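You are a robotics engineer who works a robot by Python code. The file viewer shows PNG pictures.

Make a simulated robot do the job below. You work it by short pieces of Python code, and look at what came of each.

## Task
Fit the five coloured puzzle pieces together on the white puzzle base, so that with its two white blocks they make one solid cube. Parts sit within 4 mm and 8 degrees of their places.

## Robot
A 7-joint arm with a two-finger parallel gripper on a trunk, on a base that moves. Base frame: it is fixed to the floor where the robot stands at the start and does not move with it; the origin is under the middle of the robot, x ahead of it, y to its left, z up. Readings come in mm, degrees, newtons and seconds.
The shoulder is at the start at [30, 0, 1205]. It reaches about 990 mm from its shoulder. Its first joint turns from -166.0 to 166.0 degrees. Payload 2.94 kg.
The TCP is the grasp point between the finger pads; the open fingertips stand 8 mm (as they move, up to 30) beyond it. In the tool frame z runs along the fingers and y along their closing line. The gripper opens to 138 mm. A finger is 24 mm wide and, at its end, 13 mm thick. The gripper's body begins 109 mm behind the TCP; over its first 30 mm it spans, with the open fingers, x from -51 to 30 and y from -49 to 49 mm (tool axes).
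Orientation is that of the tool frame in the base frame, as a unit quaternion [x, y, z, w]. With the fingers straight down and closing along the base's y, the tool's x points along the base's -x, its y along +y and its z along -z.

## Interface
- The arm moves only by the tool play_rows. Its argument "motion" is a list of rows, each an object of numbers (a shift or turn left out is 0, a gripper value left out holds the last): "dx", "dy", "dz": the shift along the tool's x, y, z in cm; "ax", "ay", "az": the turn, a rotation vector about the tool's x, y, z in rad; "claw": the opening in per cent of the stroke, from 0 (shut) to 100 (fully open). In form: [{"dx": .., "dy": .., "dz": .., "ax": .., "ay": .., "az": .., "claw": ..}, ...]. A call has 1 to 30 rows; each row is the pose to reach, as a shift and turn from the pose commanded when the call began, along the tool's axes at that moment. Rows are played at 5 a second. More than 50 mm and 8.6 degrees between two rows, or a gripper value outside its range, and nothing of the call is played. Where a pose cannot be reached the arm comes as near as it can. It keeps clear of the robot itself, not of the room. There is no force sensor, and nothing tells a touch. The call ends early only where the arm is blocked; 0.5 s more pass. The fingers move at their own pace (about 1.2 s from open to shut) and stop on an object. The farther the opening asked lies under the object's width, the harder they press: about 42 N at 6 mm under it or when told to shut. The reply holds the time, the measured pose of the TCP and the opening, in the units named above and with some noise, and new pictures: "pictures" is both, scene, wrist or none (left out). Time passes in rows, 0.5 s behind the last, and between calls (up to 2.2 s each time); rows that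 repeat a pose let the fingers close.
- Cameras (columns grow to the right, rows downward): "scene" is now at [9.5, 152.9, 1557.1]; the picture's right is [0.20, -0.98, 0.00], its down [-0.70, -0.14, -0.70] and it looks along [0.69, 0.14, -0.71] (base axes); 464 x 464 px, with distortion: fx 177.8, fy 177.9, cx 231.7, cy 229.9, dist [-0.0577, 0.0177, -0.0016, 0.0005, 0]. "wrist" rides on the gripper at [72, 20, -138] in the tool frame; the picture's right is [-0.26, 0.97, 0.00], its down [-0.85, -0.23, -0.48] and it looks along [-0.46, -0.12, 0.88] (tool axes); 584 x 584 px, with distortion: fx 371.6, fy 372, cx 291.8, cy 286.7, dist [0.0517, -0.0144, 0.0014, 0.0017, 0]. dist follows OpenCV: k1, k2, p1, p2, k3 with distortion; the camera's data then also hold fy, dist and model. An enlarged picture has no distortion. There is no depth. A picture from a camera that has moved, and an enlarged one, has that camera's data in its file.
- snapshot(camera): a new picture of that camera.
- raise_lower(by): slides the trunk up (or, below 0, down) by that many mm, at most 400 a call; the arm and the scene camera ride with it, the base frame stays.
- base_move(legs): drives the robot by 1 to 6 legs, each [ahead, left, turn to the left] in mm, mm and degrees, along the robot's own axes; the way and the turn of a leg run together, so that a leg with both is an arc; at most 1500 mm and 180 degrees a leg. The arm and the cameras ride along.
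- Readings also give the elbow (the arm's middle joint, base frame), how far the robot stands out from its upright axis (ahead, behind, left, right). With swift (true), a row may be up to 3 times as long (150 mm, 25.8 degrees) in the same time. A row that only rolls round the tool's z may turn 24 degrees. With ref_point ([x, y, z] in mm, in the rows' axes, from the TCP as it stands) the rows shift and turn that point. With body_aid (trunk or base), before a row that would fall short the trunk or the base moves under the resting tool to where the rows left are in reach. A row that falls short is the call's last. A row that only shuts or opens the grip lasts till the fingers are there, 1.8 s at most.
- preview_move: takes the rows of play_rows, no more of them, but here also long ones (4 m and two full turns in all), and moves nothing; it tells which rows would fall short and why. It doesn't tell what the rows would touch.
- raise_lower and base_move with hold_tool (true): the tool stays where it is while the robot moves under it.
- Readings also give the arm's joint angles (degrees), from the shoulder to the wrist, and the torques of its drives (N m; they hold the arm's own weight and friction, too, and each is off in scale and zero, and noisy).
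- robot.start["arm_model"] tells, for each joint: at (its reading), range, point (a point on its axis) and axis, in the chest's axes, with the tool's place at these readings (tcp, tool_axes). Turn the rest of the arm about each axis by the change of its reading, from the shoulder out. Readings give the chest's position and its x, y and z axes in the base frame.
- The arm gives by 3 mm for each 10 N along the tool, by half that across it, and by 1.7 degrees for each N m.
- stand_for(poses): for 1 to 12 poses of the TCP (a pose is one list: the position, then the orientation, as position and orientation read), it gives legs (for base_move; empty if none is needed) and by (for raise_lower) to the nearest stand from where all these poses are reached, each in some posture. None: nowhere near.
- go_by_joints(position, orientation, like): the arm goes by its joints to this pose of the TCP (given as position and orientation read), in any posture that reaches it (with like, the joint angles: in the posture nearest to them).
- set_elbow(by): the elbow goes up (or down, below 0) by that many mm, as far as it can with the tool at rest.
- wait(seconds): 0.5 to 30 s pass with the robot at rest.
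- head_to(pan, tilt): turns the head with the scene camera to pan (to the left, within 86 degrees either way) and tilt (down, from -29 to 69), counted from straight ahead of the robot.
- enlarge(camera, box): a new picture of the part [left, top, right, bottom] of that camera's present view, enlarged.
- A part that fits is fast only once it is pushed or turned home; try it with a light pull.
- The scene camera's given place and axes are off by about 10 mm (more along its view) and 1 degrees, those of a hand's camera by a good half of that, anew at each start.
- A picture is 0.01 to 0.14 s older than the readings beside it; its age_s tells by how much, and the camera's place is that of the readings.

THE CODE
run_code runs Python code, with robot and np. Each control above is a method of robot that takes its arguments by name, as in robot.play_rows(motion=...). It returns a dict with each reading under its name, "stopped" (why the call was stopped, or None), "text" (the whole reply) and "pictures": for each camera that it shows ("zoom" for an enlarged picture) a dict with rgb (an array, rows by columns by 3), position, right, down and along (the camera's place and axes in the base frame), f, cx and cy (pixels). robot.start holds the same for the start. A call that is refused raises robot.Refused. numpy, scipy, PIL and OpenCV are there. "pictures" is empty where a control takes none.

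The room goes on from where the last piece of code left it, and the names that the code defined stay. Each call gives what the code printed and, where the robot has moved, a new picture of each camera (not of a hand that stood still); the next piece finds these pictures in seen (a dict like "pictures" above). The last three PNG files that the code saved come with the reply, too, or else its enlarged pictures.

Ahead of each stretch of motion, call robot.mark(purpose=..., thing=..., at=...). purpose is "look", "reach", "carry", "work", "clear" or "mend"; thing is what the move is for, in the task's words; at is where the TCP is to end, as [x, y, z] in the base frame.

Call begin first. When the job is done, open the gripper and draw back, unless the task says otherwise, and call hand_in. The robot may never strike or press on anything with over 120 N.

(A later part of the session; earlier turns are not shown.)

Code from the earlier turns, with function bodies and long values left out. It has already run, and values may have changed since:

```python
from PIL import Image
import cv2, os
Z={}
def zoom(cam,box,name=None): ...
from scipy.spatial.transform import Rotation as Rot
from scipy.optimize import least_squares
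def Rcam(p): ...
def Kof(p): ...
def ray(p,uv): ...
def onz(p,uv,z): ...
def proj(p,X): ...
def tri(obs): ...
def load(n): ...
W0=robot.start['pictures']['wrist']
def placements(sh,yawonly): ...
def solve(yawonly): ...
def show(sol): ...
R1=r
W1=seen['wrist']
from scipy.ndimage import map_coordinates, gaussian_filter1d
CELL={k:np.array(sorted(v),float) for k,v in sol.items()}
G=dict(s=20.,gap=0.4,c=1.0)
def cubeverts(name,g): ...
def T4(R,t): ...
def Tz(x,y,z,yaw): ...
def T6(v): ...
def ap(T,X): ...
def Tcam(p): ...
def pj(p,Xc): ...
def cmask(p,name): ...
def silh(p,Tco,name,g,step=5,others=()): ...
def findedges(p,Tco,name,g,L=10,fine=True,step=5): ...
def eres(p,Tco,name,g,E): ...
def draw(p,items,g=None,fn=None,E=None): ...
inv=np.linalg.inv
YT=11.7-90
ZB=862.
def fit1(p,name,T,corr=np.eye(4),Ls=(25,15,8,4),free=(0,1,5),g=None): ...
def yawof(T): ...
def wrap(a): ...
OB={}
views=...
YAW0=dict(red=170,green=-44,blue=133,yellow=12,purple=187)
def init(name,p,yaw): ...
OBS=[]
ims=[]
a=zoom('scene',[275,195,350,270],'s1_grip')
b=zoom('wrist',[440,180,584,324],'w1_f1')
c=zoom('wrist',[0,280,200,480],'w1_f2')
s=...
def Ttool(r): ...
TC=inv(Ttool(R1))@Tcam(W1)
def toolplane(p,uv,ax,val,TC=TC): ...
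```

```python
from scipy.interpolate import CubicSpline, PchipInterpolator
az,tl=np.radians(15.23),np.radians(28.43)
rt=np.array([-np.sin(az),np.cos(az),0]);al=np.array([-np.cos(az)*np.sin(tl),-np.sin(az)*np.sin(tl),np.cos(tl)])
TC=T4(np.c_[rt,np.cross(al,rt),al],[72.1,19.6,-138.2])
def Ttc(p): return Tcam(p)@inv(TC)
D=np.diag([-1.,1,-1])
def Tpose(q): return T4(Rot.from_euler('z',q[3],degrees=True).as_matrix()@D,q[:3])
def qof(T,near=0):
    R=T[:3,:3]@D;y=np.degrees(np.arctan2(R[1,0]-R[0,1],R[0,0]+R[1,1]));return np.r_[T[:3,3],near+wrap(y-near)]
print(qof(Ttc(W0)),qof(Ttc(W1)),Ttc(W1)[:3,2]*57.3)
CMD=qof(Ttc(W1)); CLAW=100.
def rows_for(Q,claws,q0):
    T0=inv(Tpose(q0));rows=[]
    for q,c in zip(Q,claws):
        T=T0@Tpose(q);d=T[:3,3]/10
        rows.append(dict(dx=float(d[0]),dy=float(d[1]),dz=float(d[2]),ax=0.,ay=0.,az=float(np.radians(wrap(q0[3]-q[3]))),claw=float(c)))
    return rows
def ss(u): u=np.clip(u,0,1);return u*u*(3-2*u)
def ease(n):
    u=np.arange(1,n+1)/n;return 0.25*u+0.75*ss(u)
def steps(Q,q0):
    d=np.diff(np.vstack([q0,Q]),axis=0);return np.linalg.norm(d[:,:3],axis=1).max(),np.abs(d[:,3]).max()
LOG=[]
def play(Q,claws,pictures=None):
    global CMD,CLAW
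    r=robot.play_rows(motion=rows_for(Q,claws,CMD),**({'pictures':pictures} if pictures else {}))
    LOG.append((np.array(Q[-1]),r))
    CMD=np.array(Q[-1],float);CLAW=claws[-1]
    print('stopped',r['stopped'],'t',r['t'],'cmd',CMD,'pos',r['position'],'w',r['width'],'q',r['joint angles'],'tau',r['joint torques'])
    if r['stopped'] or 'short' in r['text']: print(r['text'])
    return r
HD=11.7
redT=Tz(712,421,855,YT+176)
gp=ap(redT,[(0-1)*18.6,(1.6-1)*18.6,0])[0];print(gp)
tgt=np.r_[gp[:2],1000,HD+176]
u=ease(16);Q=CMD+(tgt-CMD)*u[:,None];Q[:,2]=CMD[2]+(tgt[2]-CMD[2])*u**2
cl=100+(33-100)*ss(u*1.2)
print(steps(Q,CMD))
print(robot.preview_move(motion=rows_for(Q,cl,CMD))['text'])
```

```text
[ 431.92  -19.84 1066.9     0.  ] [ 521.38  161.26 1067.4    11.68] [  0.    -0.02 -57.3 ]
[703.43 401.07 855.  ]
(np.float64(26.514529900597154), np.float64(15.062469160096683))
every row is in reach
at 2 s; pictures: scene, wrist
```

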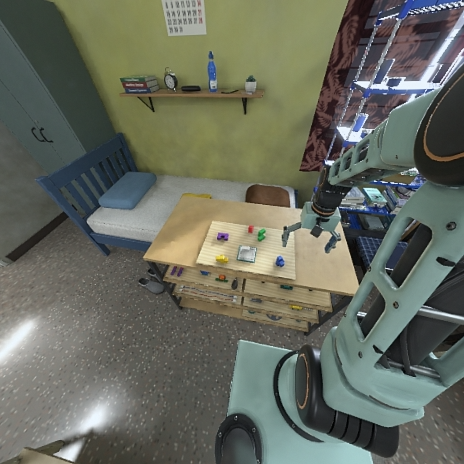

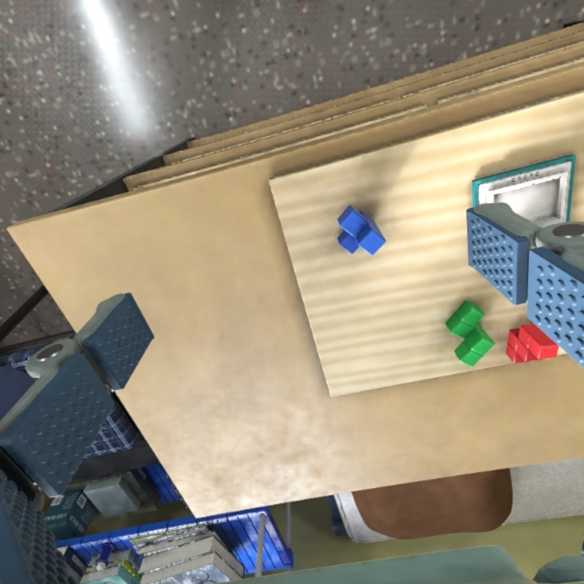

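```python
robot.mark(purpose='reach',thing='red puzzle piece',at=[float(gp[0]),float(gp[1]),915.])
try:
    r=play(Q,cl)
except robot.Refused as e:
    print('refused',e)
    u=np.cumsum(np.minimum(1,np.minimum(np.arange(1,25),np.arange(24,0,-1))/3.));u/=u[-1]
    Q=CMD+(tgt-CMD)*u[:,None];Q[:,2]=CMD[2]+(tgt[2]-CMD[2])*u**2
    cl=100+(33-100)*ss(u*1.2);print(steps(Q,CMD))
    r=play(Q,cl)
print(r['text'])
```

```text
refused row 3 steps farther than a row can; nothing moved
(np.float64(14.829219808892045), np.float64(8.001021097102338))
stopped None t 6.9 cmd [ 703.43  401.07 1000.    187.7 ] pos [705.1, 400.5, 999.4] w 45.1 q [-0.7, 60.0, 33.8, 56.9, -31.0, 70.7, -145.6] tau [0.4, -19.67, 3.58, -6.23, 0.0, -0.3, -0.09]
t: 6.9
position: [705.1, 400.5, 999.4]
orientation: [0.998, 0.067, 0.002, 0.001]
width: 45.1
joint angles: [-0.7, 60.0, 33.8, 56.9, -31.0, 70.7, -145.6]
joint torques: [0.4, -19.67, 3.58, -6.23, 0.0, -0.3, -0.09]
elbow: [439.0, 187.5, 1361.6]
joints allow a turn about the tool's z of: [350.0, -30.0]
trunk travel left (down, up): [-425.0, 29.0]
robot x, y, heading: [98.9, 92.0, 11.4]
stands out: [754.0, 283.0, 283.0, 283.0]
chest position: [94.5, 93.5, 1205.1]
chest axes: [[0.9795, 0.2015, 0.0], [-0.2015, 0.9795, 0.0], [0.0, 0.0, 1.0]]
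head pan, tilt: [11.3, 45.6]
at 7 s; pictures: scene, wrist
```

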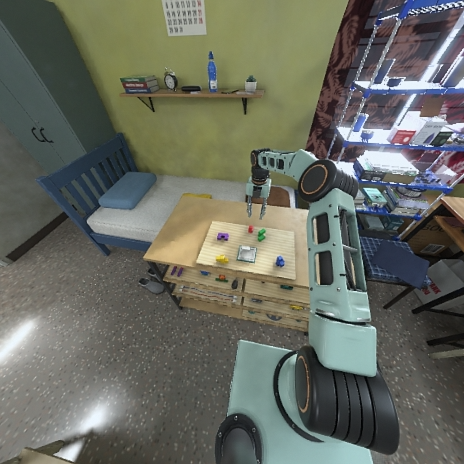

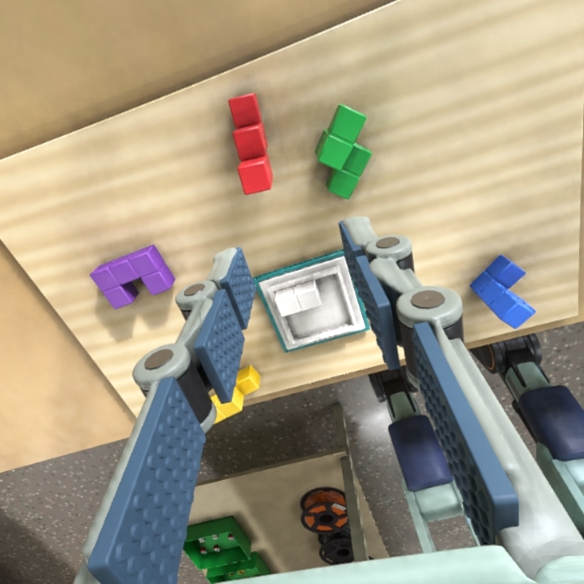

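```python
W2=seen['wrist'];R2=r
print(qof(Ttc(W2),180),Ttc(W2)[:3,2]*57.3)
zoom('wrist',[80,225,185,330],'w2_p');zoom('wrist',[450,240,555,345],'w2_b');zoom('wrist',[190,345,290,445],'w2_y');zoom('wrist',[290,98,400,208],'w2_g')
zoom('scene',[235,170,285,220],'s2_grip')
zoom('wrist',[195,88,307,200],'w2_r');zoom('wrist',[250,240,374,364],'w2_base');zoom('wrist',[200,200,420,420],'w2_f')
```

```text
[ 703.05  399.82 1000.26  187.62] [  0.17  -0.1  -57.3 ]
at 7 s; pictures: 044_zoom.png, 045_zoom.png, 046_zoom.png
```

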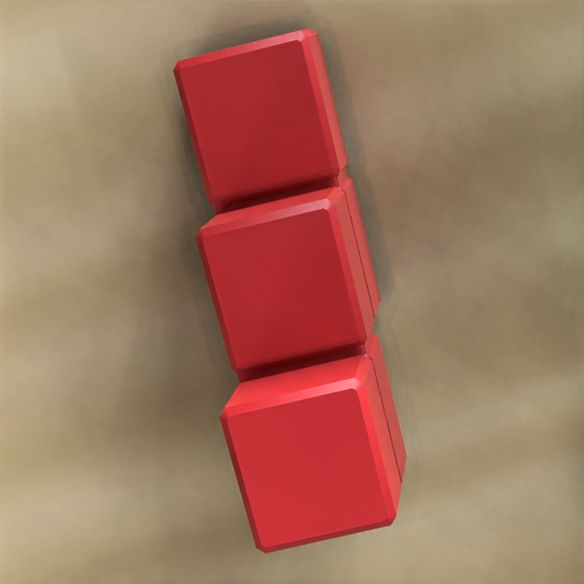

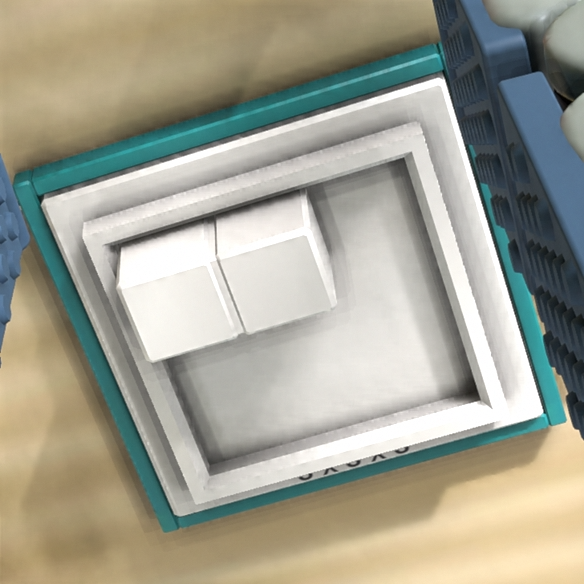

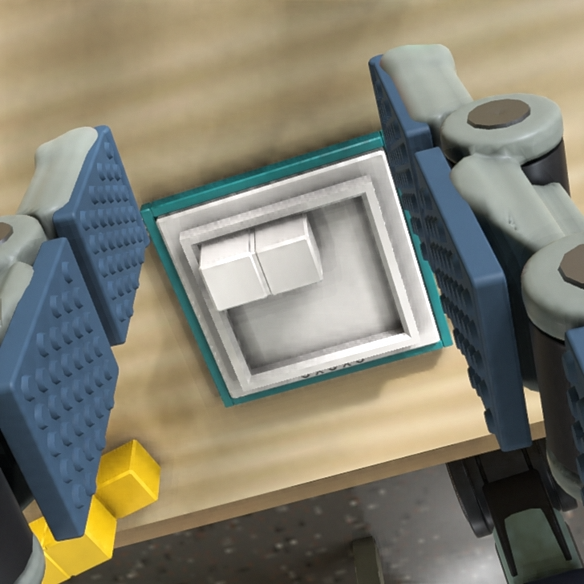

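```python
_cm=cmask
def cmask(p,name):
    if name!='blue': return _cm(p,name)
    im=cv2.GaussianBlur(p['rgb'],(0,0),0.8).astype(float)+2
    m=((im[...,2]>1.52*im[...,1])&(im[...,2]>1.5*im[...,0])).astype(np.uint8)
    m=cv2.morphologyEx(m,cv2.MORPH_CLOSE,np.ones((5,5),np.uint8))
    return cv2.morphologyEx(m,cv2.MORPH_OPEN,np.ones((3,3),np.uint8))
for p in Z.values(): p.pop('m_blue',None)
I3=np.eye(3)
# 24 long edges of a chamfered cube: face normal n, side direction m, along e
_ed=[(sn*I3[i],sm*I3[j],I3[3-i-j]) for i in range(3) for j in range(3) if i!=j for sn in(-1,1) for sm in(-1,1)]
EN=np.array([e[0] for e in _ed]);EM=np.array([e[1] for e in _ed]);EE=np.array([e[2] for e in _ed])
CHN=np.unique(np.round((EN+EM)/2**.5,6),axis=0)
def cube_model(name,g):
    C=(CELL[name]-[1,1,-0.5])*g['s'];a=(g['s']-g['gap'])/2;c=g['c']
    M=(C[:,None]+EN*a+EM*(a-c)).reshape(-1,3);e=np.tile(EE,(len(C),1))*(a-c)
    return dict(A=M-e,B=M+e,n1=np.tile(EN,(len(C),1)),n2=np.tile((EN+EM)/2**.5,(len(C),1)),own=np.repeat(np.arange(len(C)),24))
def cube_solids(name,g):
    C=(CELL[name]-[1,1,-0.5])*g['s'];a=(g['s']-g['gap'])/2;c=g['c']
    N=np.vstack([I3,-I3,CHN]);d=np.r_[[a]*6,[(2*a-c)/2**.5]*12]
    return [(N,d+N@cc) for cc in C]
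def box_solid(lo,hi): return (np.vstack([I3,-I3]),np.r_[hi,-np.array(lo,float)])
def blocked(P,o,solids,grow=0.):
    # P points, o camera, all in the solids' frame
    Dv=o-P;bl=np.zeros(len(P),bool)
    for N,d in solids:
        den=Dv@N.T;num=d+grow-P@N.T
        with np.errstate(divide='ignore',invalid='ignore'): t=num/den
        t0=np.where(den<0,t,-np.inf).max(1);t1=np.where(den>0,t,np.inf).min(1)
        bl|=(np.maximum(t0,0)<np.minimum(t1,1))
    return bl
def model(name,g): return base_model(g) if name=='base' else cube_model(name,g)
def solids(name,g): return base_solids(g) if name=='base' else cube_solids(name,g)
def samples(p,Tco,name,g,occ=(),step=6):
    m=model(name,g);o=inv(Tco)[:3,3];so=solids(name,g)
    ua,ub=pj(p,ap(Tco,m['A'])),pj(p,ap(Tco,m['B']));mid=(m['A']+m['B'])/2
    v=o-mid;v/=np.linalg.norm(v,axis=1,keepdims=True)
    f1,f2=(v*m['n1']).sum(1),(v*m['n2']).sum(1);idx=[];ts=[]
    for i in np.where((f1>0)|(f2>0))[0]:
        n=int(min(np.linalg.norm(ub[i]-ua[i])/step,80))
        if n<3: continue
        idx+=[i]*n;ts+=list(np.linspace(0.1,0.9,n) if n<30 else np.linspace(0.04,0.96,n))
    idx=np.array(idx);ts=np.array(ts)
    P=m['A'][idx]+(m['B']-m['A'])[idx]*ts[:,None]
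    ok=~blocked(P+v[idx]*0.05,o,so,-0.03)
    for k,s in enumerate(so): ok&=~(blocked(P,o,[s],0.25)&(m['own'][idx]!=k)&(m['own'][idx]>=0))
    for Tc2,s2 in occ:
        T=inv(Tc2)@Tco; ok&=~blocked(ap(T,P),inv(Tc2)[:3,3],s2,0.3)
    uv=pj(p,ap(Tco,P));hh,ww=p['rgb'].shape[:2]
    ok&=(uv.min(1)>12)&(uv[:,0]<ww-12)&(uv[:,1]<hh-12)
    idx,ts,uv=idx[ok],ts[ok],uv[ok]
    tn=(ub-ua)[idx];tn/=np.linalg.norm(tn,axis=1,keepdims=True);nn=np.c_[tn[:,1],-tn[:,0]]
    sil=(f1*f2<0)[idx]
    # nearest other parallel edge
    dd=uv[None]-uv[:,None];dn=np.abs((dd*nn[:,None]).sum(2));dt=np.abs((dd*tn[:,None]).sum(2))
    near=np.where((idx[None]!=idx[:,None])&(dt<step)&(np.abs(tn@tn.T)>0.9),dn,99).min(1) if len(idx) else np.zeros(0)
    return idx,ts,uv,nn,sil,near
def edges2(p,Tco,name,g,L=3.,occ=(),step=6,thr=2.0):
    idx,ts,uv,nn,sil,near=samples(p,Tco,name,g,occ,step)
    k=sil|(near>3.5);idx,ts,uv,nn,sil,near=[a[k] for a in(idx,ts,uv,nn,sil,near)]
    if len(idx)==0: return np.zeros((0,7))
    ds=np.arange(-L-4,L+4.01,0.5);tn=np.c_[-nn[:,1],nn[:,0]];img=p['rgb'].astype(np.float32);pr=0
    for o in(-2.25,-.75,.75,2.25):
        P=uv[:,None]+ds[None,:,None]*nn[:,None]+o*tn[:,None]
        pr=pr+np.stack([map_coordinates(img[...,c],[P[...,1],P[...,0]],order=1,mode='nearest') for c in range(3)],2)/4
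    gr=np.linalg.norm(gaussian_filter1d(pr,1.6,axis=1,order=1,mode='nearest'),axis=2)*2
    out=[]
    for i in range(len(idx)):
        q=gr[i];j=np.where((q[1:-1]>q[:-2])&(q[1:-1]>=q[2:])&(q[1:-1]>thr)&(np.abs(ds[1:-1])<=L))[0]+1
        if len(j)==0: continue
        j=j[np.argmax(q[j]*np.exp(-(ds[j]/(L if sil[i] else min(L,near[i]/2)))**2))]
        if not sil[i] and abs(ds[j])>near[i]*0.6: continue
        d=ds[j]+0.25*(q[j-1]-q[j+1])/(q[j-1]-2*q[j]+q[j+1])
        out.append((idx[i],ts[i],*(uv[i]+d*nn[i]),*nn[i],min(1,q[j]/10)**.5))
    return np.array(out).reshape(-1,7)
def res2(p,Tco,m,E):
    i=E[:,0].astype(int);A=pj(p,ap(Tco,m['A'][i]));B=pj(p,ap(Tco,m['B'][i]))
    t=B-A;t/=np.linalg.norm(t,axis=1,keepdims=True)
    return ((A-E[:,2:4])*np.c_[t[:,1],-t[:,0]]).sum(1)*E[:,6]
def draw2(p,items,g=None,Es=(),sc=1):
    g=g or G;im=cv2.resize(p['rgb'],None,fx=sc,fy=sc,interpolation=cv2.INTER_CUBIC)
    for k,(name,Tco) in enumerate(items):
        occ=[(T2,solids(n2,g)) for j,(n2,T2) in enumerate(items) if j!=k]
        idx,ts,uv,nn,sil,near=samples(p,Tco,name,g,occ,step=5)
        for q in uv: cv2.circle(im,tuple(np.round(((q+.5)*sc-.5)*16).astype(int).tolist()),12,(0,255,255) if name not in('base','white') else (255,0,255),-1,cv2.LINE_AA,4)
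    return im
def cen(name,g=None):
    g=g or G
    return T4(I3,np.zeros(3) if name=='base' else ((CELL[name]-[1,1,-0.5])*g['s']).mean(0))
def fit2(p,name,Tco,Ls=(5,3,2.5),free=range(6),g=None,occ=(),prior=None):
    g=g or G;c=cen(name,g);m=model(name,g);free=list(free);T0=Tco;v=np.zeros(len(free))
    def mk(v):
        w=np.zeros(6);w[free]=v;return T0@c@T6(w)@inv(c)
    for L in Ls:
        E=edges2(p,mk(v),name,g,L,occ)
        o=least_squares(lambda v:np.r_[res2(p,mk(v),m,E),(v*0.01 if prior is None else v/np.array(prior)[free])],v,loss='cauchy',f_scale=max(L/4,0.5));v=o.x
    return mk(v),E,np.median(np.abs(o.fun))
G.update(s=18.5,gap=0.3,c=1.1)
YAW0=dict(red=176,green=-42,blue=127.5,yellow=15,purple=183);ZB=852
FITS={};ims=[]
for name,pn in [('red','w2_r'),('green','w2_g'),('blue','w2_b'),('purple','w2_p'),('blue','w1_b'),('green','w1_gr'),('red','w1_gr')]:
    p=Z[pn];T=init(name,p,YAW0[name]);T,e,n=fit1(p,name,T,Ls=(40,25,15));T,e,n=fit1(p,name,T,Ls=(15,8,4,4),free=(0,1,2,5))
    Tco,E,e=fit2(p,name,inv(Tcam(p))@T);T=Tcam(p)@Tco
    FITS[name,pn]=(Tco,E)
    print(name,pn,ap(T,cen(name)[:3,3])[0],'zb',round(ap(T,cen(name)[:3,3])[0,2]-(CELL[name][:,2].mean()+.5-CELL[name][:,2].min())*G['s'],1),round(wrap(yawof(T)-YT),1),'tilt',T[:2,2]*57.3,round(e,2),len(E))
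    ims.append(draw2(p,[(name,Tco)]))
Image.fromarray(np.vstack([np.hstack(ims[:3]),np.hstack(ims[3:6])])).save('fit.png')
```

```text
red w2_r [743.36 421.99 866.07] zb 842.0 173.0 tilt [-0.26 -0.37] 0.33 677
green w2_g [729.85 360.46 858.25] zb 841.6 -42.7 tilt [ 0.07 -0.52] 0.42 624
blue w2_b [600.73 236.81 866.16] zb 842.1 127.1 tilt [-0.34 -0.7 ] 0.45 574
purple w2_p [653.46 543.02 853.  ] zb 843.8 -177.7 tilt [-0.04 -0.21] 0.38 708
blue w1_b [571.34 222.96 871.71] zb 847.7 127.4 tilt [-0.25  0.64] 0.55 345
green w1_gr [701.12 346.43 863.82] zb 847.2 -42.9 tilt [0.35 1.13] 0.35 374
red w1_gr [713.31 405.14 872.59] zb 848.5 176.6 tilt [ 0.32 -1.25] 0.61 222
at 7 s; pictures: fit.png
```

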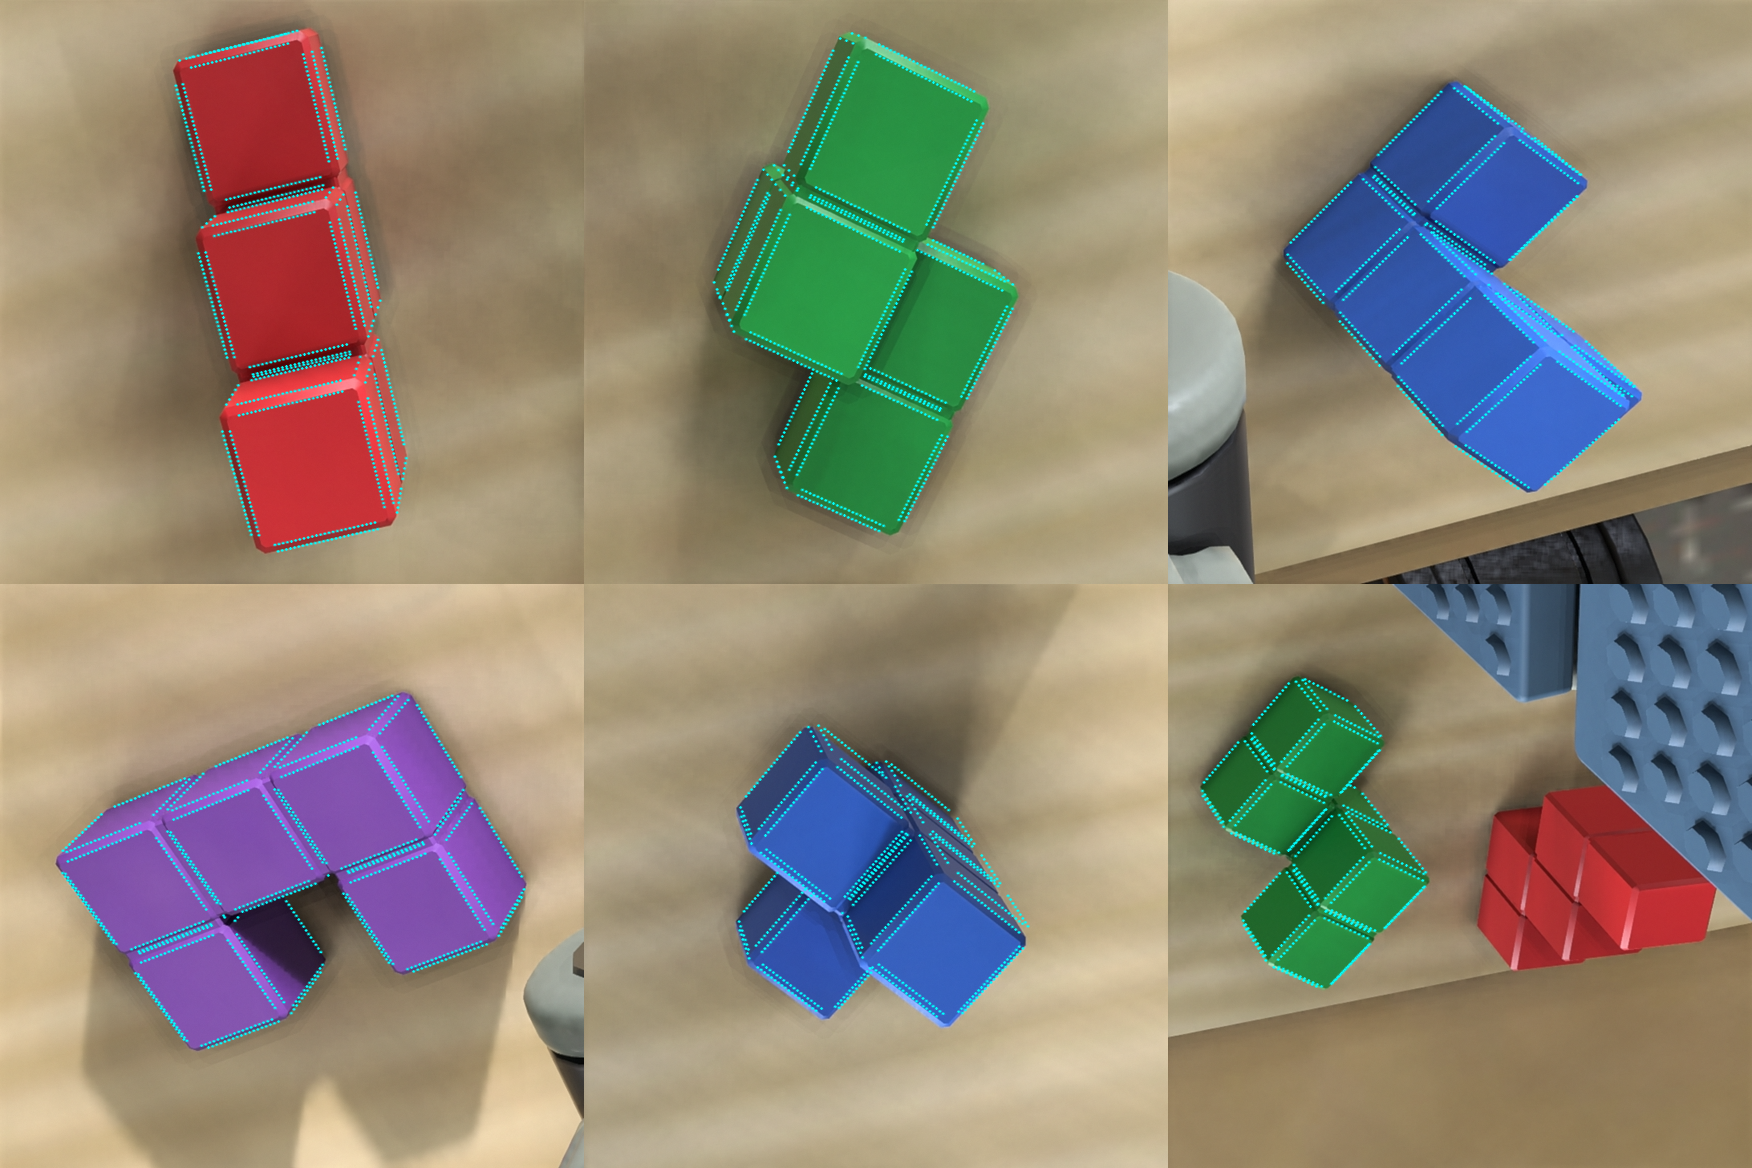

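```python
CORR=np.eye(4)   # true wrist camera = given camera @ CORR
NAMES=['red','green','blue','purple']
def zof(name,zb,g): return zb-CELL[name][:,2].min()*g['s']
def unpack(v):
    g=dict(s=v[0],gap=v[1],c=v[2]);zb=v[3];corr=T6(v[4:10])
    ob={n:Tz(v[10+3*i],v[11+3*i],zof(n,zb,g),v[12+3*i]) for i,n in enumerate(NAMES)}
    nz={'w1':v[22:28],'w2':v[28:34]}
    return g,zb,corr,ob,nz
v0=np.zeros(34);v0[:4]=20,.3,1.2,818
for i,n in enumerate(NAMES):
    p=Z['w2_'+n[0]];Tco=FITS[n,'w2_'+n[0]][0].copy();Tco[:3,3]*=20/18.5;T=Tcam(p)@Tco;v0[10+3*i:13+3*i]=T[0,3],T[1,3],yawof(T)
EE_={k:E for k,(T,E) in FITS.items()}
def fun(v):
    g,zb,corr,ob,nz=unpack(v);R=[]
    for (n,pn),E in EE_.items():
        p=Z[pn];Tc=Ttc(p)@T6(nz[pn[:2]])@TC@corr
        R.append(res2(p,inv(Tc)@ob[n],model(n,g),E))
    R=np.concatenate(R);R=np.sign(R)*np.sqrt(np.log1p((R/.7)**2))*0.25
    return np.r_[R,v[4:7]/4,v[7:10]/.4,v[22:25]/.5,v[25:28]/.1,v[28:31]/.5,v[31:34]/.1]
v=v0
for it in range(3):
    o=least_squares(fun,v,x_scale='jac');v=o.x
    g,zb,corr,ob,nz=unpack(v)
    for (n,pn) in EE_:
        p=Z[pn];Tc=Ttc(p)@T6(nz[pn[:2]])@TC@corr
        EE_[n,pn]=edges2(p,inv(Tc)@ob[n],n,g,2.5)
    print(v[:10],v[22:],o.cost)
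sd=np.sqrt(np.diag(inv(o.jac.T@o.jac)));print(sd[:10])
for (n,pn),E in EE_.items():
    p=Z[pn];Tc=Ttc(p)@T6(nz[pn[:2]])@TC@corr;print(n,pn,len(E),np.median(np.abs(res2(p,inv(Tc)@ob[n],model(n,g),E))).round(2))
for n in NAMES: print(n,ob[n][:3,3],wrap(yawof(ob[n])-YT))
print((TC@corr)[:3,3])
```

```text
[ 20.16   0.58   1.02 816.82  -4.18   1.05   0.55   0.01   0.27   0.3 ] [ 0.   -0.03  0.09 -0.04  0.02 -0.07 -0.   -0.03 -0.09  0.01 -0.03  0.07] 45.90397673431878
[ 20.16   0.59   1.01 816.75  -4.1    1.07   0.55   0.01   0.26   0.29] [-0.   -0.03  0.08 -0.03  0.02 -0.05 -0.   -0.03 -0.08  0.   -0.02  0.06] 40.65047206833023
[ 20.15   0.59   1.01 816.84  -4.06   1.1    0.57   0.01   0.25   0.29] [-0.   -0.03  0.08 -0.03  0.02 -0.05 -0.   -0.03 -0.08  0.   -0.02  0.06] 40.53362998620961
[0.22 0.03 0.02 5.48 1.82 2.55 3.64 0.08 0.19 0.34]
red w2_r 684 0.09
green w2_g 664 0.14
blue w2_b 598 0.11
purple w2_p 717 0.18
blue w1_b 363 0.35
green w1_gr 377 0.3
red w1_gr 322 0.33
red [742.14 447.41 816.84] 172.8764999063186
green [729.03 367.23 796.68] -42.91601883206056
blue [584.94 203.1  816.84] 127.2624542253269
purple [630.37 556.42 776.53] -177.9922655523858
[  71.97   15.36 -138.22]
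at 7 s; pictures: none, as the robot has not moved
```

```python
G.update(s=20.,gap=0.6,c=1.0);CORR=corr;OB.update(ob)
a=zoom('wrist',[252,262,322,332],'w2_base_l');b=zoom('wrist',[304,246,374,316],'w2_base_r');c=zoom('wrist',[275,290,375,390],'w2_base_f')
def enh(im,lo=110):
    return np.clip((im.astype(float)-lo)*255/(255-lo),0,255).astype(np.uint8)
Image.fromarray(cv2.resize(enh(Z['w2_base']['rgb'],80),None,fx=2,fy=2,interpolation=cv2.INTER_CUBIC)).save('a.png')
Image.fromarray(np.hstack([enh(a['rgb'],80),enh(b['rgb'],80)])).save('b.png')
```

```text
at 7 s; pictures: a.png, b.png
```

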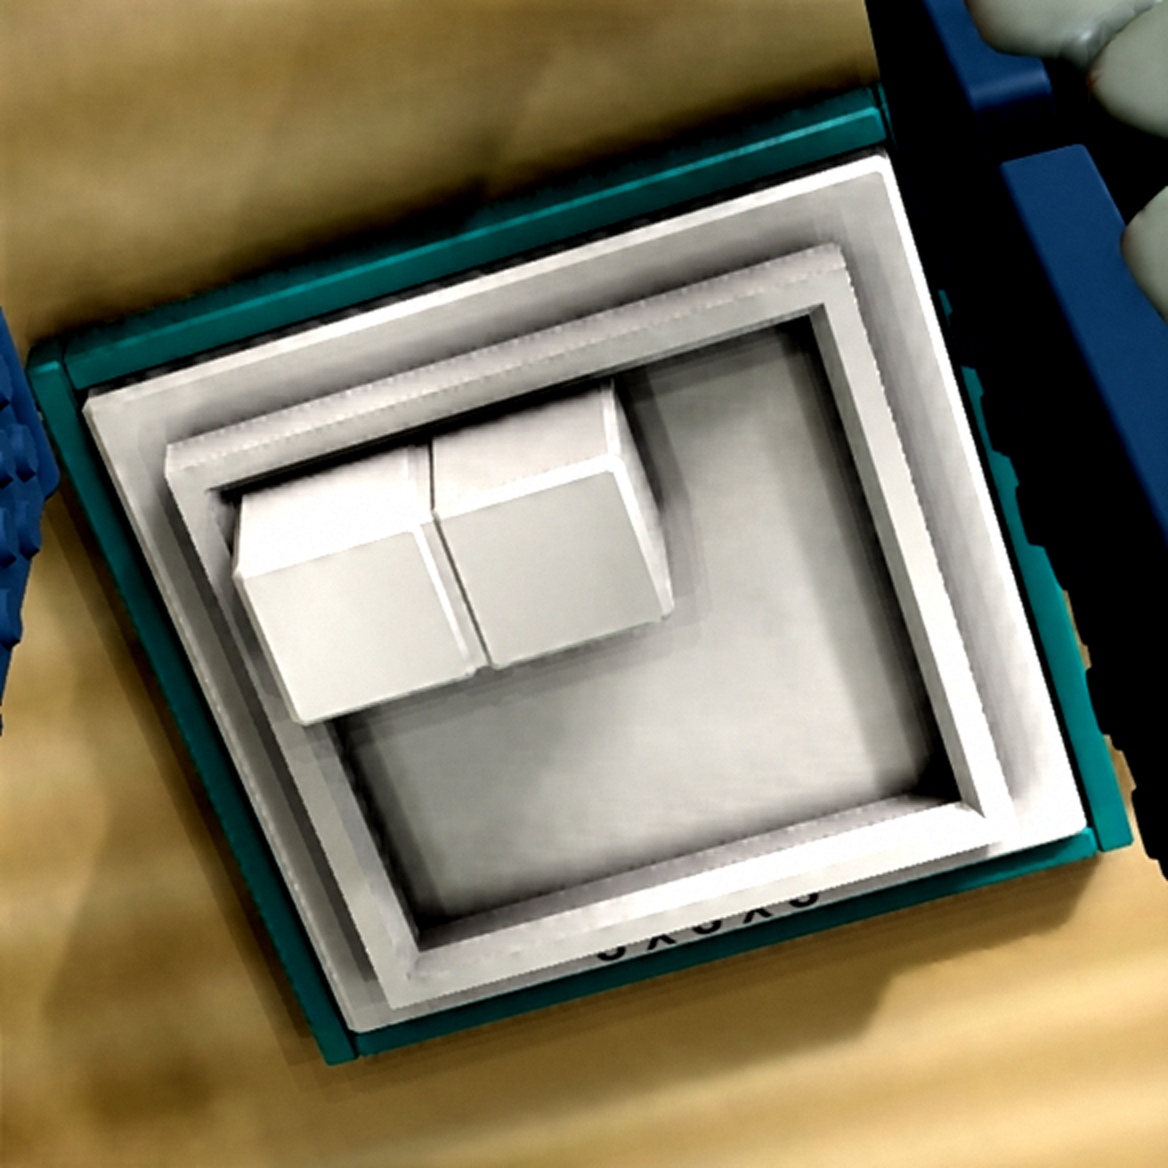

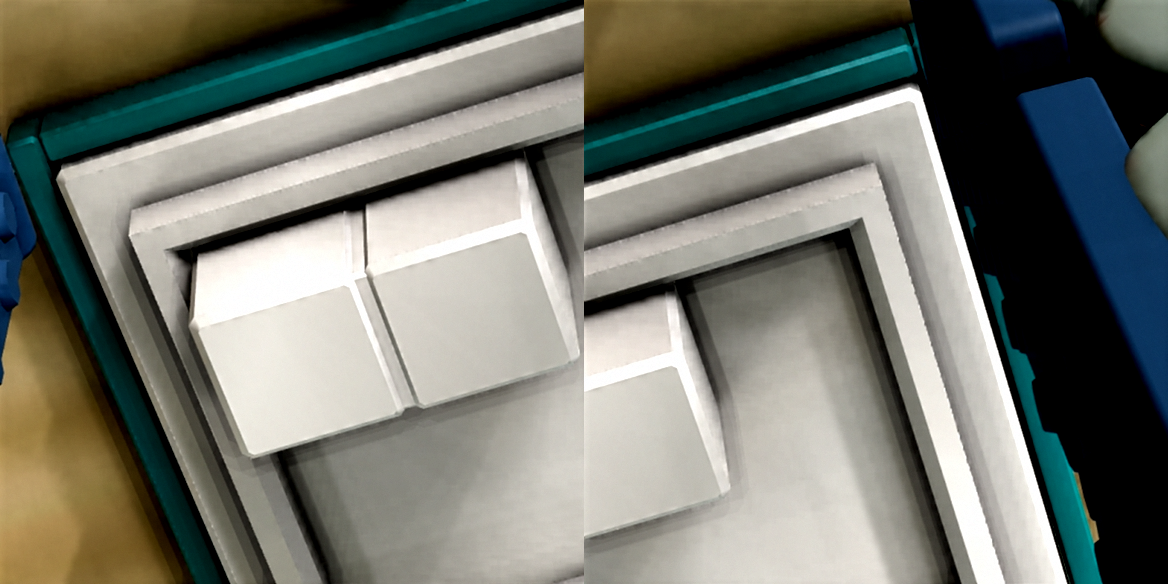

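```python
def Tw(p): return Tcam(p)@CORR
BL,BR,FR,FL=(-1,1),(1,1),(1,-1),(-1,-1)
pts=[]
def add(pn,sc,kind,lst):
    for c,uv in lst: pts.append((pn,kind,c,(np.array(uv)+.5)/sc-.5))
add('w2_base',2,'ri',[(BL,(207,490)),(BR,(825,303)),(FR,(986,815)),(FL,(410,972))])
add('w2_base',2,'ro',[(BL,(165,478)),(BR,(848,266)),(FR,(1016,840)),(FL,(389,1008))])
add('w2_base',2,'rb',[(BL,(170,443)),(BR,(836,243))])
add('w2_base',2,'fb',[(BR,(810,317)),(FR,(962,800)),(FL,(419,950))])
add('w2_base',2,'pl',[(BL,(88,408)),(BR,(883,168)),(FR,(1082,828)),(FL,(355,1030))])
add('w2_base',2,'c0',[(BL,(243,578)),(BR,(414,531)),(FR,(470,673)),(FL,(303,722))])
add('w2_base',2,'c1',[(BL,(440,521)),(BR,(610,472)),(FR,(660,618)),(FL,(497,664))])
add('w2_base',2,'te',[(BL,(27,368)),(FL,(328,1064)),(FR,(1130,846))])
add('w1_base',1,'ri',[(FR,(152,262)),(FL,(480,177))])
add('w1_base',1,'pl',[(FR,(84,219)),(FL,(511,113))])
add('w1_base',1,'te',[(FR,(50,203)),(FL,(532,83))])
keys=['ri','ro','rh','fi','fh','pw','ph','tw','th'];b0=[33,37,7,31,4,44,0,50,-3]
def bp(kind,c,b):
    c=np.array(c)
    if kind in('c0','c1'): return np.r_[c*8.7+[-20 if kind=='c0' else 0,20],19.7]
    w,h={'ri':('ri','rh'),'ro':('ro','rh'),'rb':('ro','ph'),'fb':('fi','fh'),'pl':('pw','ph'),'te':('tw','th')}[kind]
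    return np.r_[c*b[w],b[h]]
def f(v):
    T=Tz(*v[:4]);b=dict(zip(keys,v[4:13]));R=[]
    for pn,kind,c,uv in pts:
        Tc=Tw(Z[pn]).copy()
        if pn[:2]=='w1': Tc[:3,3]+=v[13:16]
        R.append(pj(Z[pn],ap(inv(Tc)@T,bp(kind,c,b)))[0]-uv)
    return np.r_[np.concatenate(R),v[13:16]/1.]
o=least_squares(f,np.r_[595,385,828,YT,b0,0,0,0],loss='soft_l1');print(o.x[:4],o.x[3]-YT,dict(zip(keys,o.x[4:13].round(2))),o.x[13:]);print(o.fun.round(1))
TB=Tz(*o.x[:4]);bb=dict(zip(keys,o.x[4:13]))
```

```text
[583.26 396.34 824.65 -79.09] -0.7900932905066469 {'ri': np.float64(32.15), 'ro': np.float64(35.15), 'rh': np.float64(5.84), 'fi': np.float64(30.34), 'fh': np.float64(3.71), 'pw': np.float64(41.66), 'ph': np.float64(-0.95), 'tw': np.float64(46.47), 'th': np.float64(-2.86)} [-0.48  1.16 -1.29]
[-1.   0.3 -0.9  0.6 -1.   2.8 -0.6  4.1  0.7 -1.9 -1.6  1.4  1.2 -2.4  1.2  0.3 -0.1 -0.4  0.3 -1.8 -1.1 -0.7 -0.9  0.2  0.   0.7 -0.5 -0.5  0.1 -2.7 -0.6
  1.1 -0.2  0.3  0.9  0.6  0.3 -1.2  0.3  0.3  0.6 -0.   0.1  0.   1.4 -1.1  2.4 -0.3 -0.7  1.2 -0.   2.   0.2 -0.3  0.4 -1.6 -2.8 -0.9 -1.   3.1  1.8  0.7
 -0.1  0.8  7.3 -2.3  0.1 -1.3 -0.5  1.2 -1.3]
at 7 s; pictures: none, as the robot has not moved
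```

```python
G.update(ri=32.3,ro=35.2,rh=6.,fi=30.6,fh=4.,pw=42.,pc=0.8,ph=0.,wz=0.)
def base_model(g):
    A=[];B=[];n1=[];n2=[];up=I3[2]
    for d in (I3[0],I3[1],-I3[0],-I3[1]):
        e=np.cross(up,d);fn=(up*(g['ri']-g['fi'])-d*(g['rh']-g['fh']));fn/=np.linalg.norm(fn);ch=(up+d)/2**.5
        for w,h,a,b in [(g['ri'],g['rh'],up,fn),(g['fi'],g['fh'],fn,-d),(g['ro'],g['rh'],up,d),(g['ro'],g['ph'],d,d),(g['pw']-g['pc'],g['ph'],up,ch),(g['pw'],g['ph']-g['pc'],ch,d)]:
            A.append(d*w+up*h-e*w);B.append(d*w+up*h+e*w);n1.append(a);n2.append(b)
    m=cube_model('white',g);z=up*g['wz']
    return dict(A=np.vstack([m['A']+z,A]),B=np.vstack([m['B']+z,B]),n1=np.vstack([m['n1'],n1]),n2=np.vstack([m['n2'],n2]),own=np.r_[m['own'],[-1]*len(A)])
def base_solids(g):
    so=[(N,d+N[:,2]*g['wz']) for N,d in cube_solids('white',g)];up=I3[2]
    for d in (I3[0],I3[1],-I3[0],-I3[1]):
        e=np.cross(up,d);fn=(up*(g['ri']-g['fi'])-d*(g['rh']-g['fh']));fn/=np.linalg.norm(fn)
        so.append((np.array([d,-d,e,-e,up,-up,fn]),np.array([g['ro'],-g['fi'],g['ro'],g['ro'],g['rh'],0,fn@(d*g['ri']+up*g['rh'])])))
    so.append(box_solid([-g['pw']+1,-g['pw']+1,-6],[g['pw']-1,g['pw']-1,g['ph']-0.1]))
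    return so
gk=['ri','ro','rh','fi','fh','pw','pc','wz'];g0=np.array([G[k] for k in gk])
bviews=['w2_base','w2_base_l','w2_base_r','w2_base_f','w1_base']
v=np.r_[TB[:3,3],yawof(TB),g0,o.x[13:16],0,0]
def un(v):
    g=dict(G);g.update(zip(gk,v[4:12]));T=Tz(*v[:4]);Ts={}
    for pn in bviews:
        Tc=Tw(Z[pn]).copy()
        if pn[:2]=='w1': Tc[:3,3]+=v[12:15]
        Ts[pn]=inv(Tc)@T@T6([0,0,0,v[15],v[16],0])
    return g,Ts
for L in (6,4,3,2.5):
    g,Ts=un(v);Es={pn:edges2(Z[pn],Ts[pn],'base',g,L) for pn in bviews}
    def f(v):
        g,Ts=un(v);m=base_model(g)
        return np.r_[np.concatenate([res2(Z[pn],Ts[pn],m,Es[pn]) for pn in bviews]),v[12:15]*.5,(v[4:12]-g0)*.5,v[15:17]*2]
    o2=least_squares(f,v,loss='cauchy',f_scale=max(.5,L/4));v=o2.x;print(v,np.median(np.abs(o2.fun)))
g,Ts=un(v)
Image.fromarray(np.hstack([draw2(Z[pn],[('base',Ts[pn])],g,sc=1.5) for pn in ('w2_base','w1_base')])).save('fit.png')
Image.fromarray(cv2.resize(Z['w2_f']['rgb'],None,fx=2,fy=2,interpolation=cv2.INTER_CUBIC)).save('a.png')
Image.fromarray(cv2.resize(Z['s2_grip']['rgb'],None,fx=2,fy=2,interpolation=cv2.INTER_CUBIC)).save('b.png')
```

```text
[584.65 396.33 826.66 -79.02  32.04  35.07   5.95  30.23   3.88  42.11   1.07   0.15   1.77   2.06  -0.9    0.08   0.04] 0.2516741487826458
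[584.97 396.32 827.17 -79.01  31.99  35.01   5.96  30.17   3.91  42.05   1.07   0.21   2.29   2.2   -0.62   0.07   0.04] 0.2025135973744696
[584.99 396.32 827.2  -79.01  31.98  35.     5.97  30.16   3.91  42.04   1.06   0.23   2.35   2.25  -0.67   0.07   0.03] 0.1870931574390751
[585.   396.32 827.22 -79.    31.98  35.     5.97  30.16   3.91  42.04   1.06   0.24   2.38   2.27  -0.7    0.07   0.02] 0.17487638820943907
at 7 s; pictures: fit.png, a.png, b.png
```

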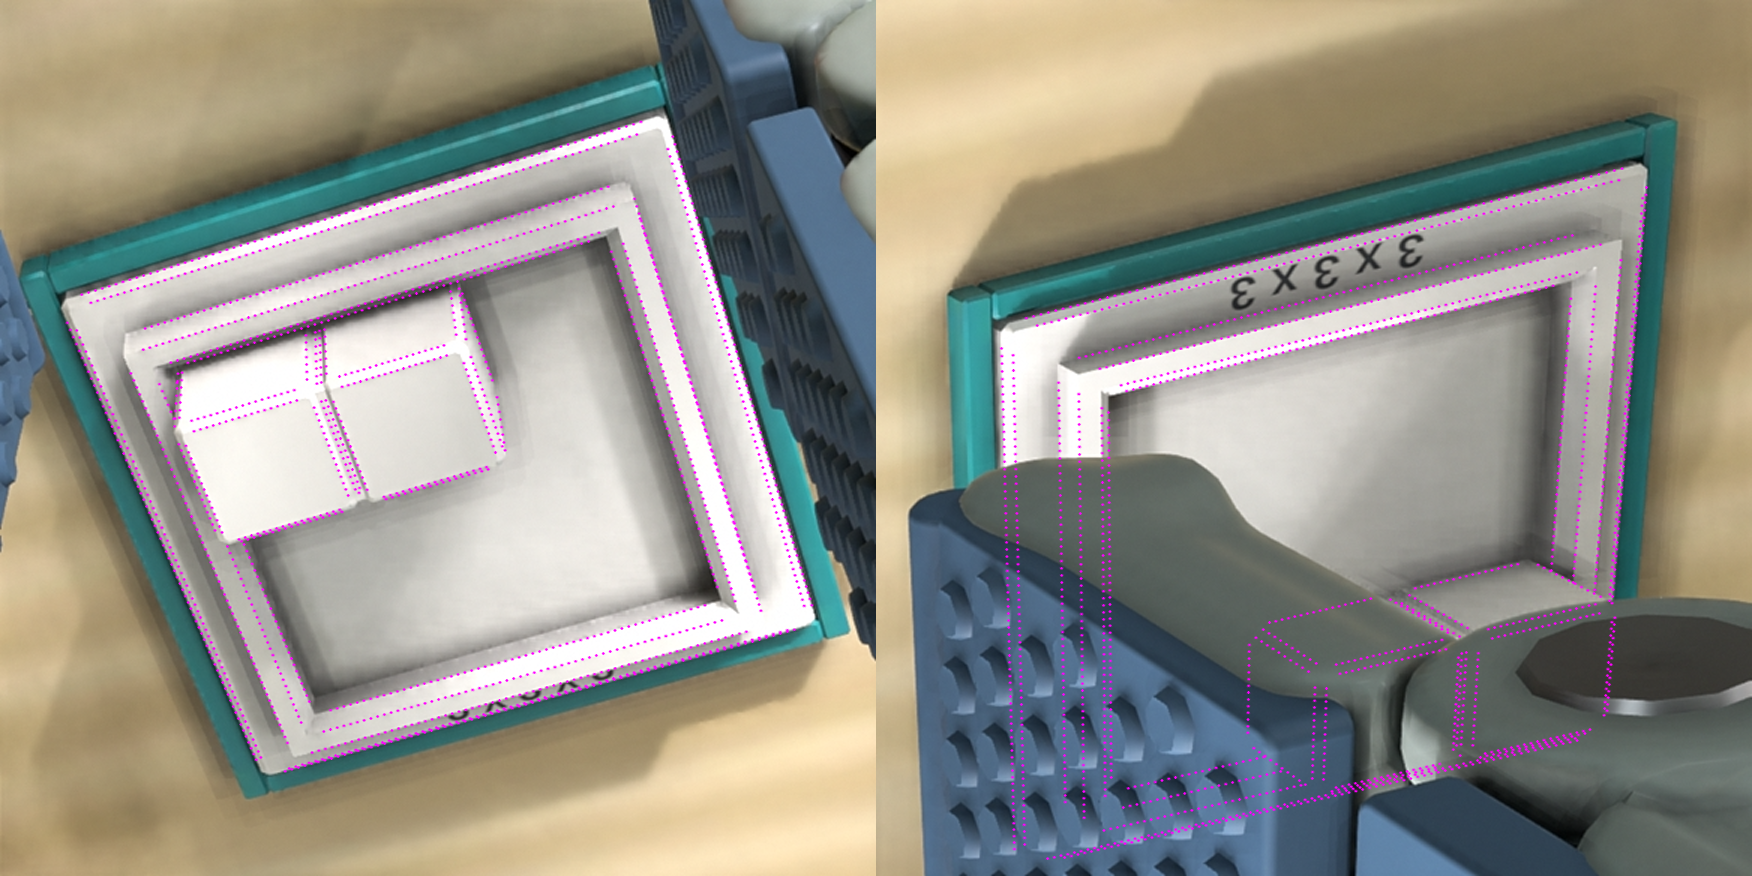

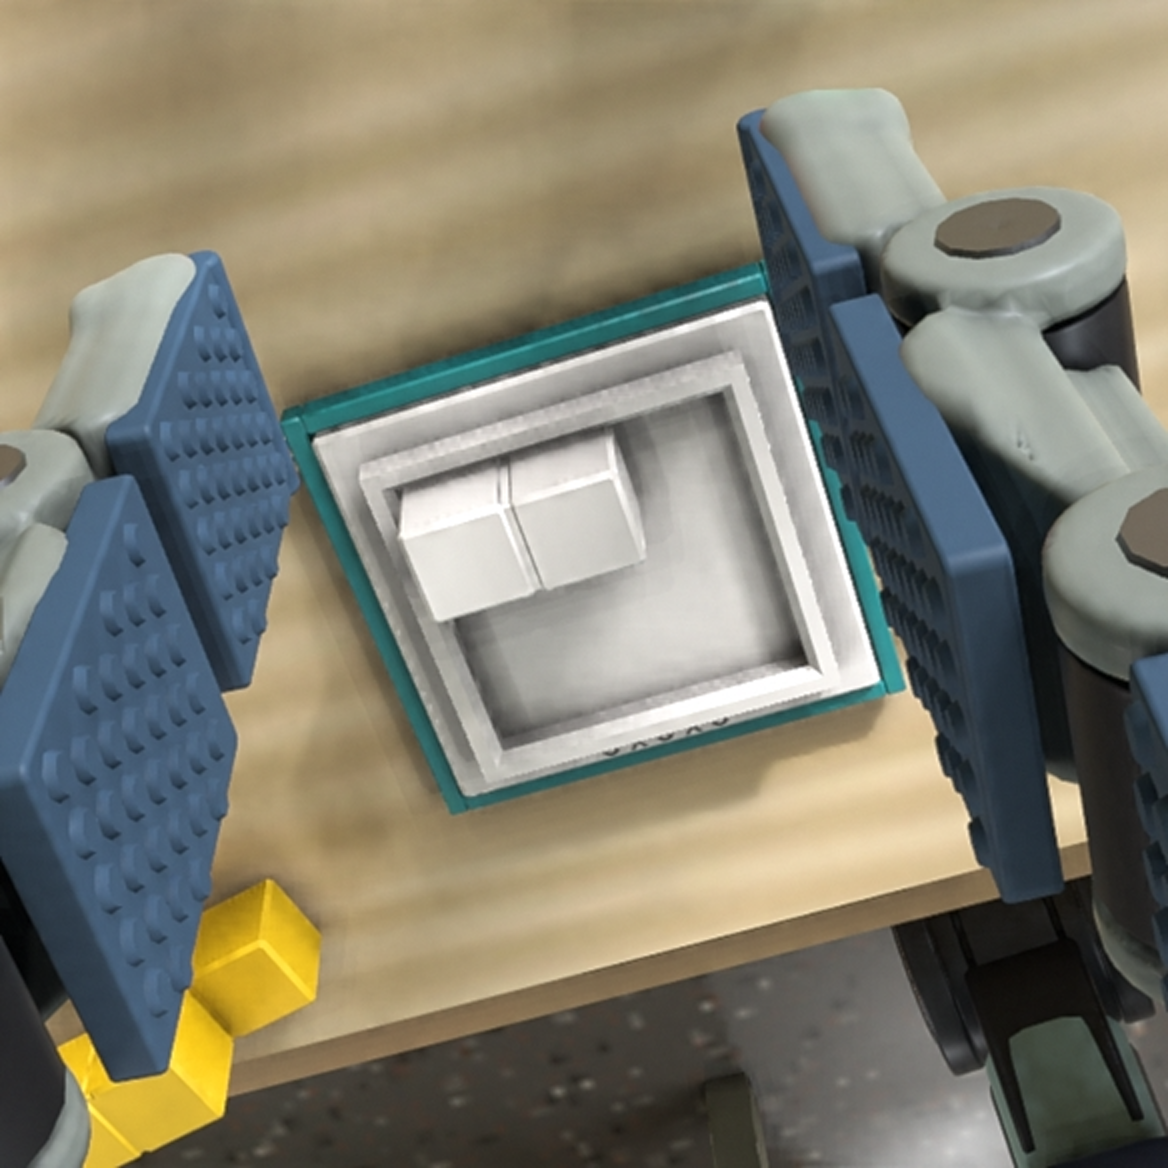

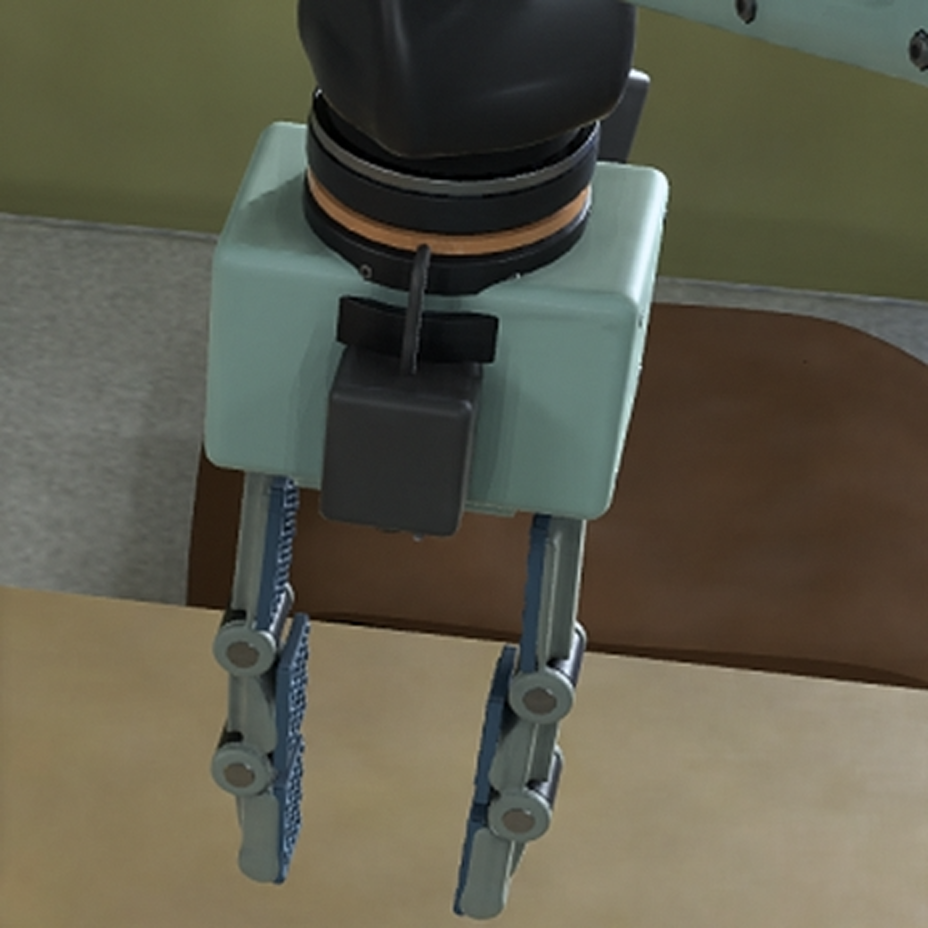

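```python
G.update(ri=32.,ro=35.,rh=6.,fi=30.2,fh=4.,pw=42.,pc=1.,ph=0.,wz=0.25)
TB=Tz(*v[:4]);TCt=TC@CORR
h=lambda L:(np.array(L)+.5)/2-.5
print(toolplane(Z['w2_f'],h([(216,253),(297,485),(137,436),(250,684),(132,478),(237,735),(22,772),(163,1072)]),1,-23.2,TCt))
print(toolplane(Z['w2_f'],h([(216,253),(137,436),(739,120),(820,262),(833,305),(953,557)]),0,12,TCt))
print('open');print(toolplane(Z['w1_f1'],[(115,122),(125,346),(308,503),(318,252),(368,283),(356,552)],1,69.5,TCt))
print(toolplane(Z['w1_f2'],[(375,40),(444,172),(355,318),(264,178),(240,216),(331,360),(25,472)],1,-69.5,TCt))
for n in NAMES:
    p=Z['w2_'+n[0]];T0=inv(Tw(p))@OB[n]
    c=ap(T0,cen(n)[:3,3])[0];T0[:3,3]-=c*(1-20/20.15)
    Tco,E,e=fit2(p,n,T0,Ls=(4,3,2.5));T=Tw(p)@Tco;OB[n]=T
    print(n,T[:3,3],'bottom',ap(T,cen(n)[:3,3])[0,2]-(CELL[n][:,2].mean()+.5-CELL[n][:,2].min())*20,wrap(yawof(T)-YT),T[:2,2]*57.3,e)
```

```text
[[ 15.54 -23.2   18.76]
 [ -7.07 -23.2   17.34]
 [ 18.27 -23.2  -19.78]
 [ -4.63 -23.2  -17.11]
 [ 17.37 -23.2  -24.06]
 [ -4.   -23.2  -24.26]
 [ 18.81 -23.2  -57.35]
 [ -2.27 -23.2  -57.73]]
[[ 12.   -25.62  28.6 ]
 [ 12.   -27.7   -5.95]
 [ 12.    22.51  27.55]
 [ 12.    24.51  -5.63]
 [ 12.    24.25 -13.11]
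 [ 12.    25.32 -47.08]]
open
[[ 12.52  69.5    2.81]
 [-12.14  69.5    3.42]
 [ -9.29  69.5  -32.4 ]
 [ 13.8   69.5  -33.52]
 [ 14.11  69.5  -40.09]
 [ -9.45  69.5  -39.46]]
[[ 15.24 -69.5   -1.07]
 [ -8.04 -69.5   -1.98]
 [ -6.39 -69.5  -34.64]
 [ 15.91 -69.5  -34.59]
 [ 15.4  -69.5  -40.91]
 [ -6.23 -69.5  -41.79]
 [ 16.92 -69.5  -75.94]]
red [742.43 447.01 819.05] bottom 819.061221423953 172.95608407020114 [-0.07  0.04] 0.09247119803332282
green [729.54 367.53 799.35] bottom 819.3372074891505 -42.847974287012335 [-0.05 -0.08] 0.10458545978284839
blue [586.84 204.57 819.36] bottom 819.3827732193841 127.2770190362844 [-0.07 -0.05] 0.14290224153674025
purple [632.1  554.36 779.82] bottom 819.8870667393019 -177.86653471430077 [-0.4   0.29] 0.18984838799985404
at 7 s; pictures: none, as the robot has not moved
```

```python
ZB=819.2
def grasp_q(T,pt,dyaw,tipz,near,yoff=-1.0,tip=28.5):
    # pt: piece-frame point between the pads; dyaw: tool yaw relative to the piece (0: closes along X, camera at -Y)
    yaw=near+wrap(yawof(T)+90+dyaw-near);P=ap(T,[pt[0],pt[1],tipz])[0]
    q=np.r_[P[:2],P[2]+tip,yaw];q[:3]-=Tpose(q)[:3,1]*yoff
    return q
def approach(q0,q1,n,frac=0.6):
    u=ease(n);Q=q0+(q1-q0)*ss(u/frac)[:,None];Q[:,2]=q0[2]+(q1[2]-q0[2])*u;return Q
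qg=grasp_q(OB['red'],(-20,13),0,33,180);print(qg)
Q=approach(CMD,qg,8);print(steps(Q,CMD));print(Q)
robot.mark(purpose='reach',thing='red puzzle piece',at=qg[:3].tolist())
r=play(Q,[33.]*len(Q))
def zoomat(name,X,half,cam='wrist'):
    p=robot.snapshot(camera=cam)['pictures'][cam];T=Tw(p) if cam=='wrist' else Tcam(p)
    uv=pj(p,ap(inv(T),X))[0];n=p['rgb'].shape[0];c=np.clip(uv,half,n-half)
    return zoom(cam,[int(c[0]-half),int(c[1]-half),int(c[0]-half)+2*half,int(c[1]-half)+2*half],name)
p=zoomat('w3_r',ap(OB['red'],[-20,5,40]),110)
print(qof(Ttc(p),180),Ttc(p)[:3,2]*57.3)
```

```text
[731.14 425.04 880.55 184.66]
(np.float64(23.88163959039317), np.float64(1.1019442539405588))
[[704.3  401.82 992.42 187.61]
 [709.4  406.23 978.54 187.04]
 [719.43 414.91 960.46 185.94]
 [729.09 423.27 940.28 184.88]
 [731.14 425.04 920.1  184.66]
 [731.14 425.04 902.01 184.66]
 [731.14 425.04 888.13 184.66]
 [731.14 425.04 880.55 184.66]]
stopped None t 9.0 cmd [731.14 425.04 880.55 184.66] pos [733.2, 425.4, 880.3] w 45.1 q [-6.8, 77.5, 30.6, 39.5, -32.4, 68.3, -145.8] tau [0.94, -22.11, 2.69, -6.22, -0.08, -0.49, -0.03]
[731.76 425.53 879.92 184.75] [  0.14  -0.02 -57.3 ]
at 9 s; pictures: scene, wrist, 052_zoom.png
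```

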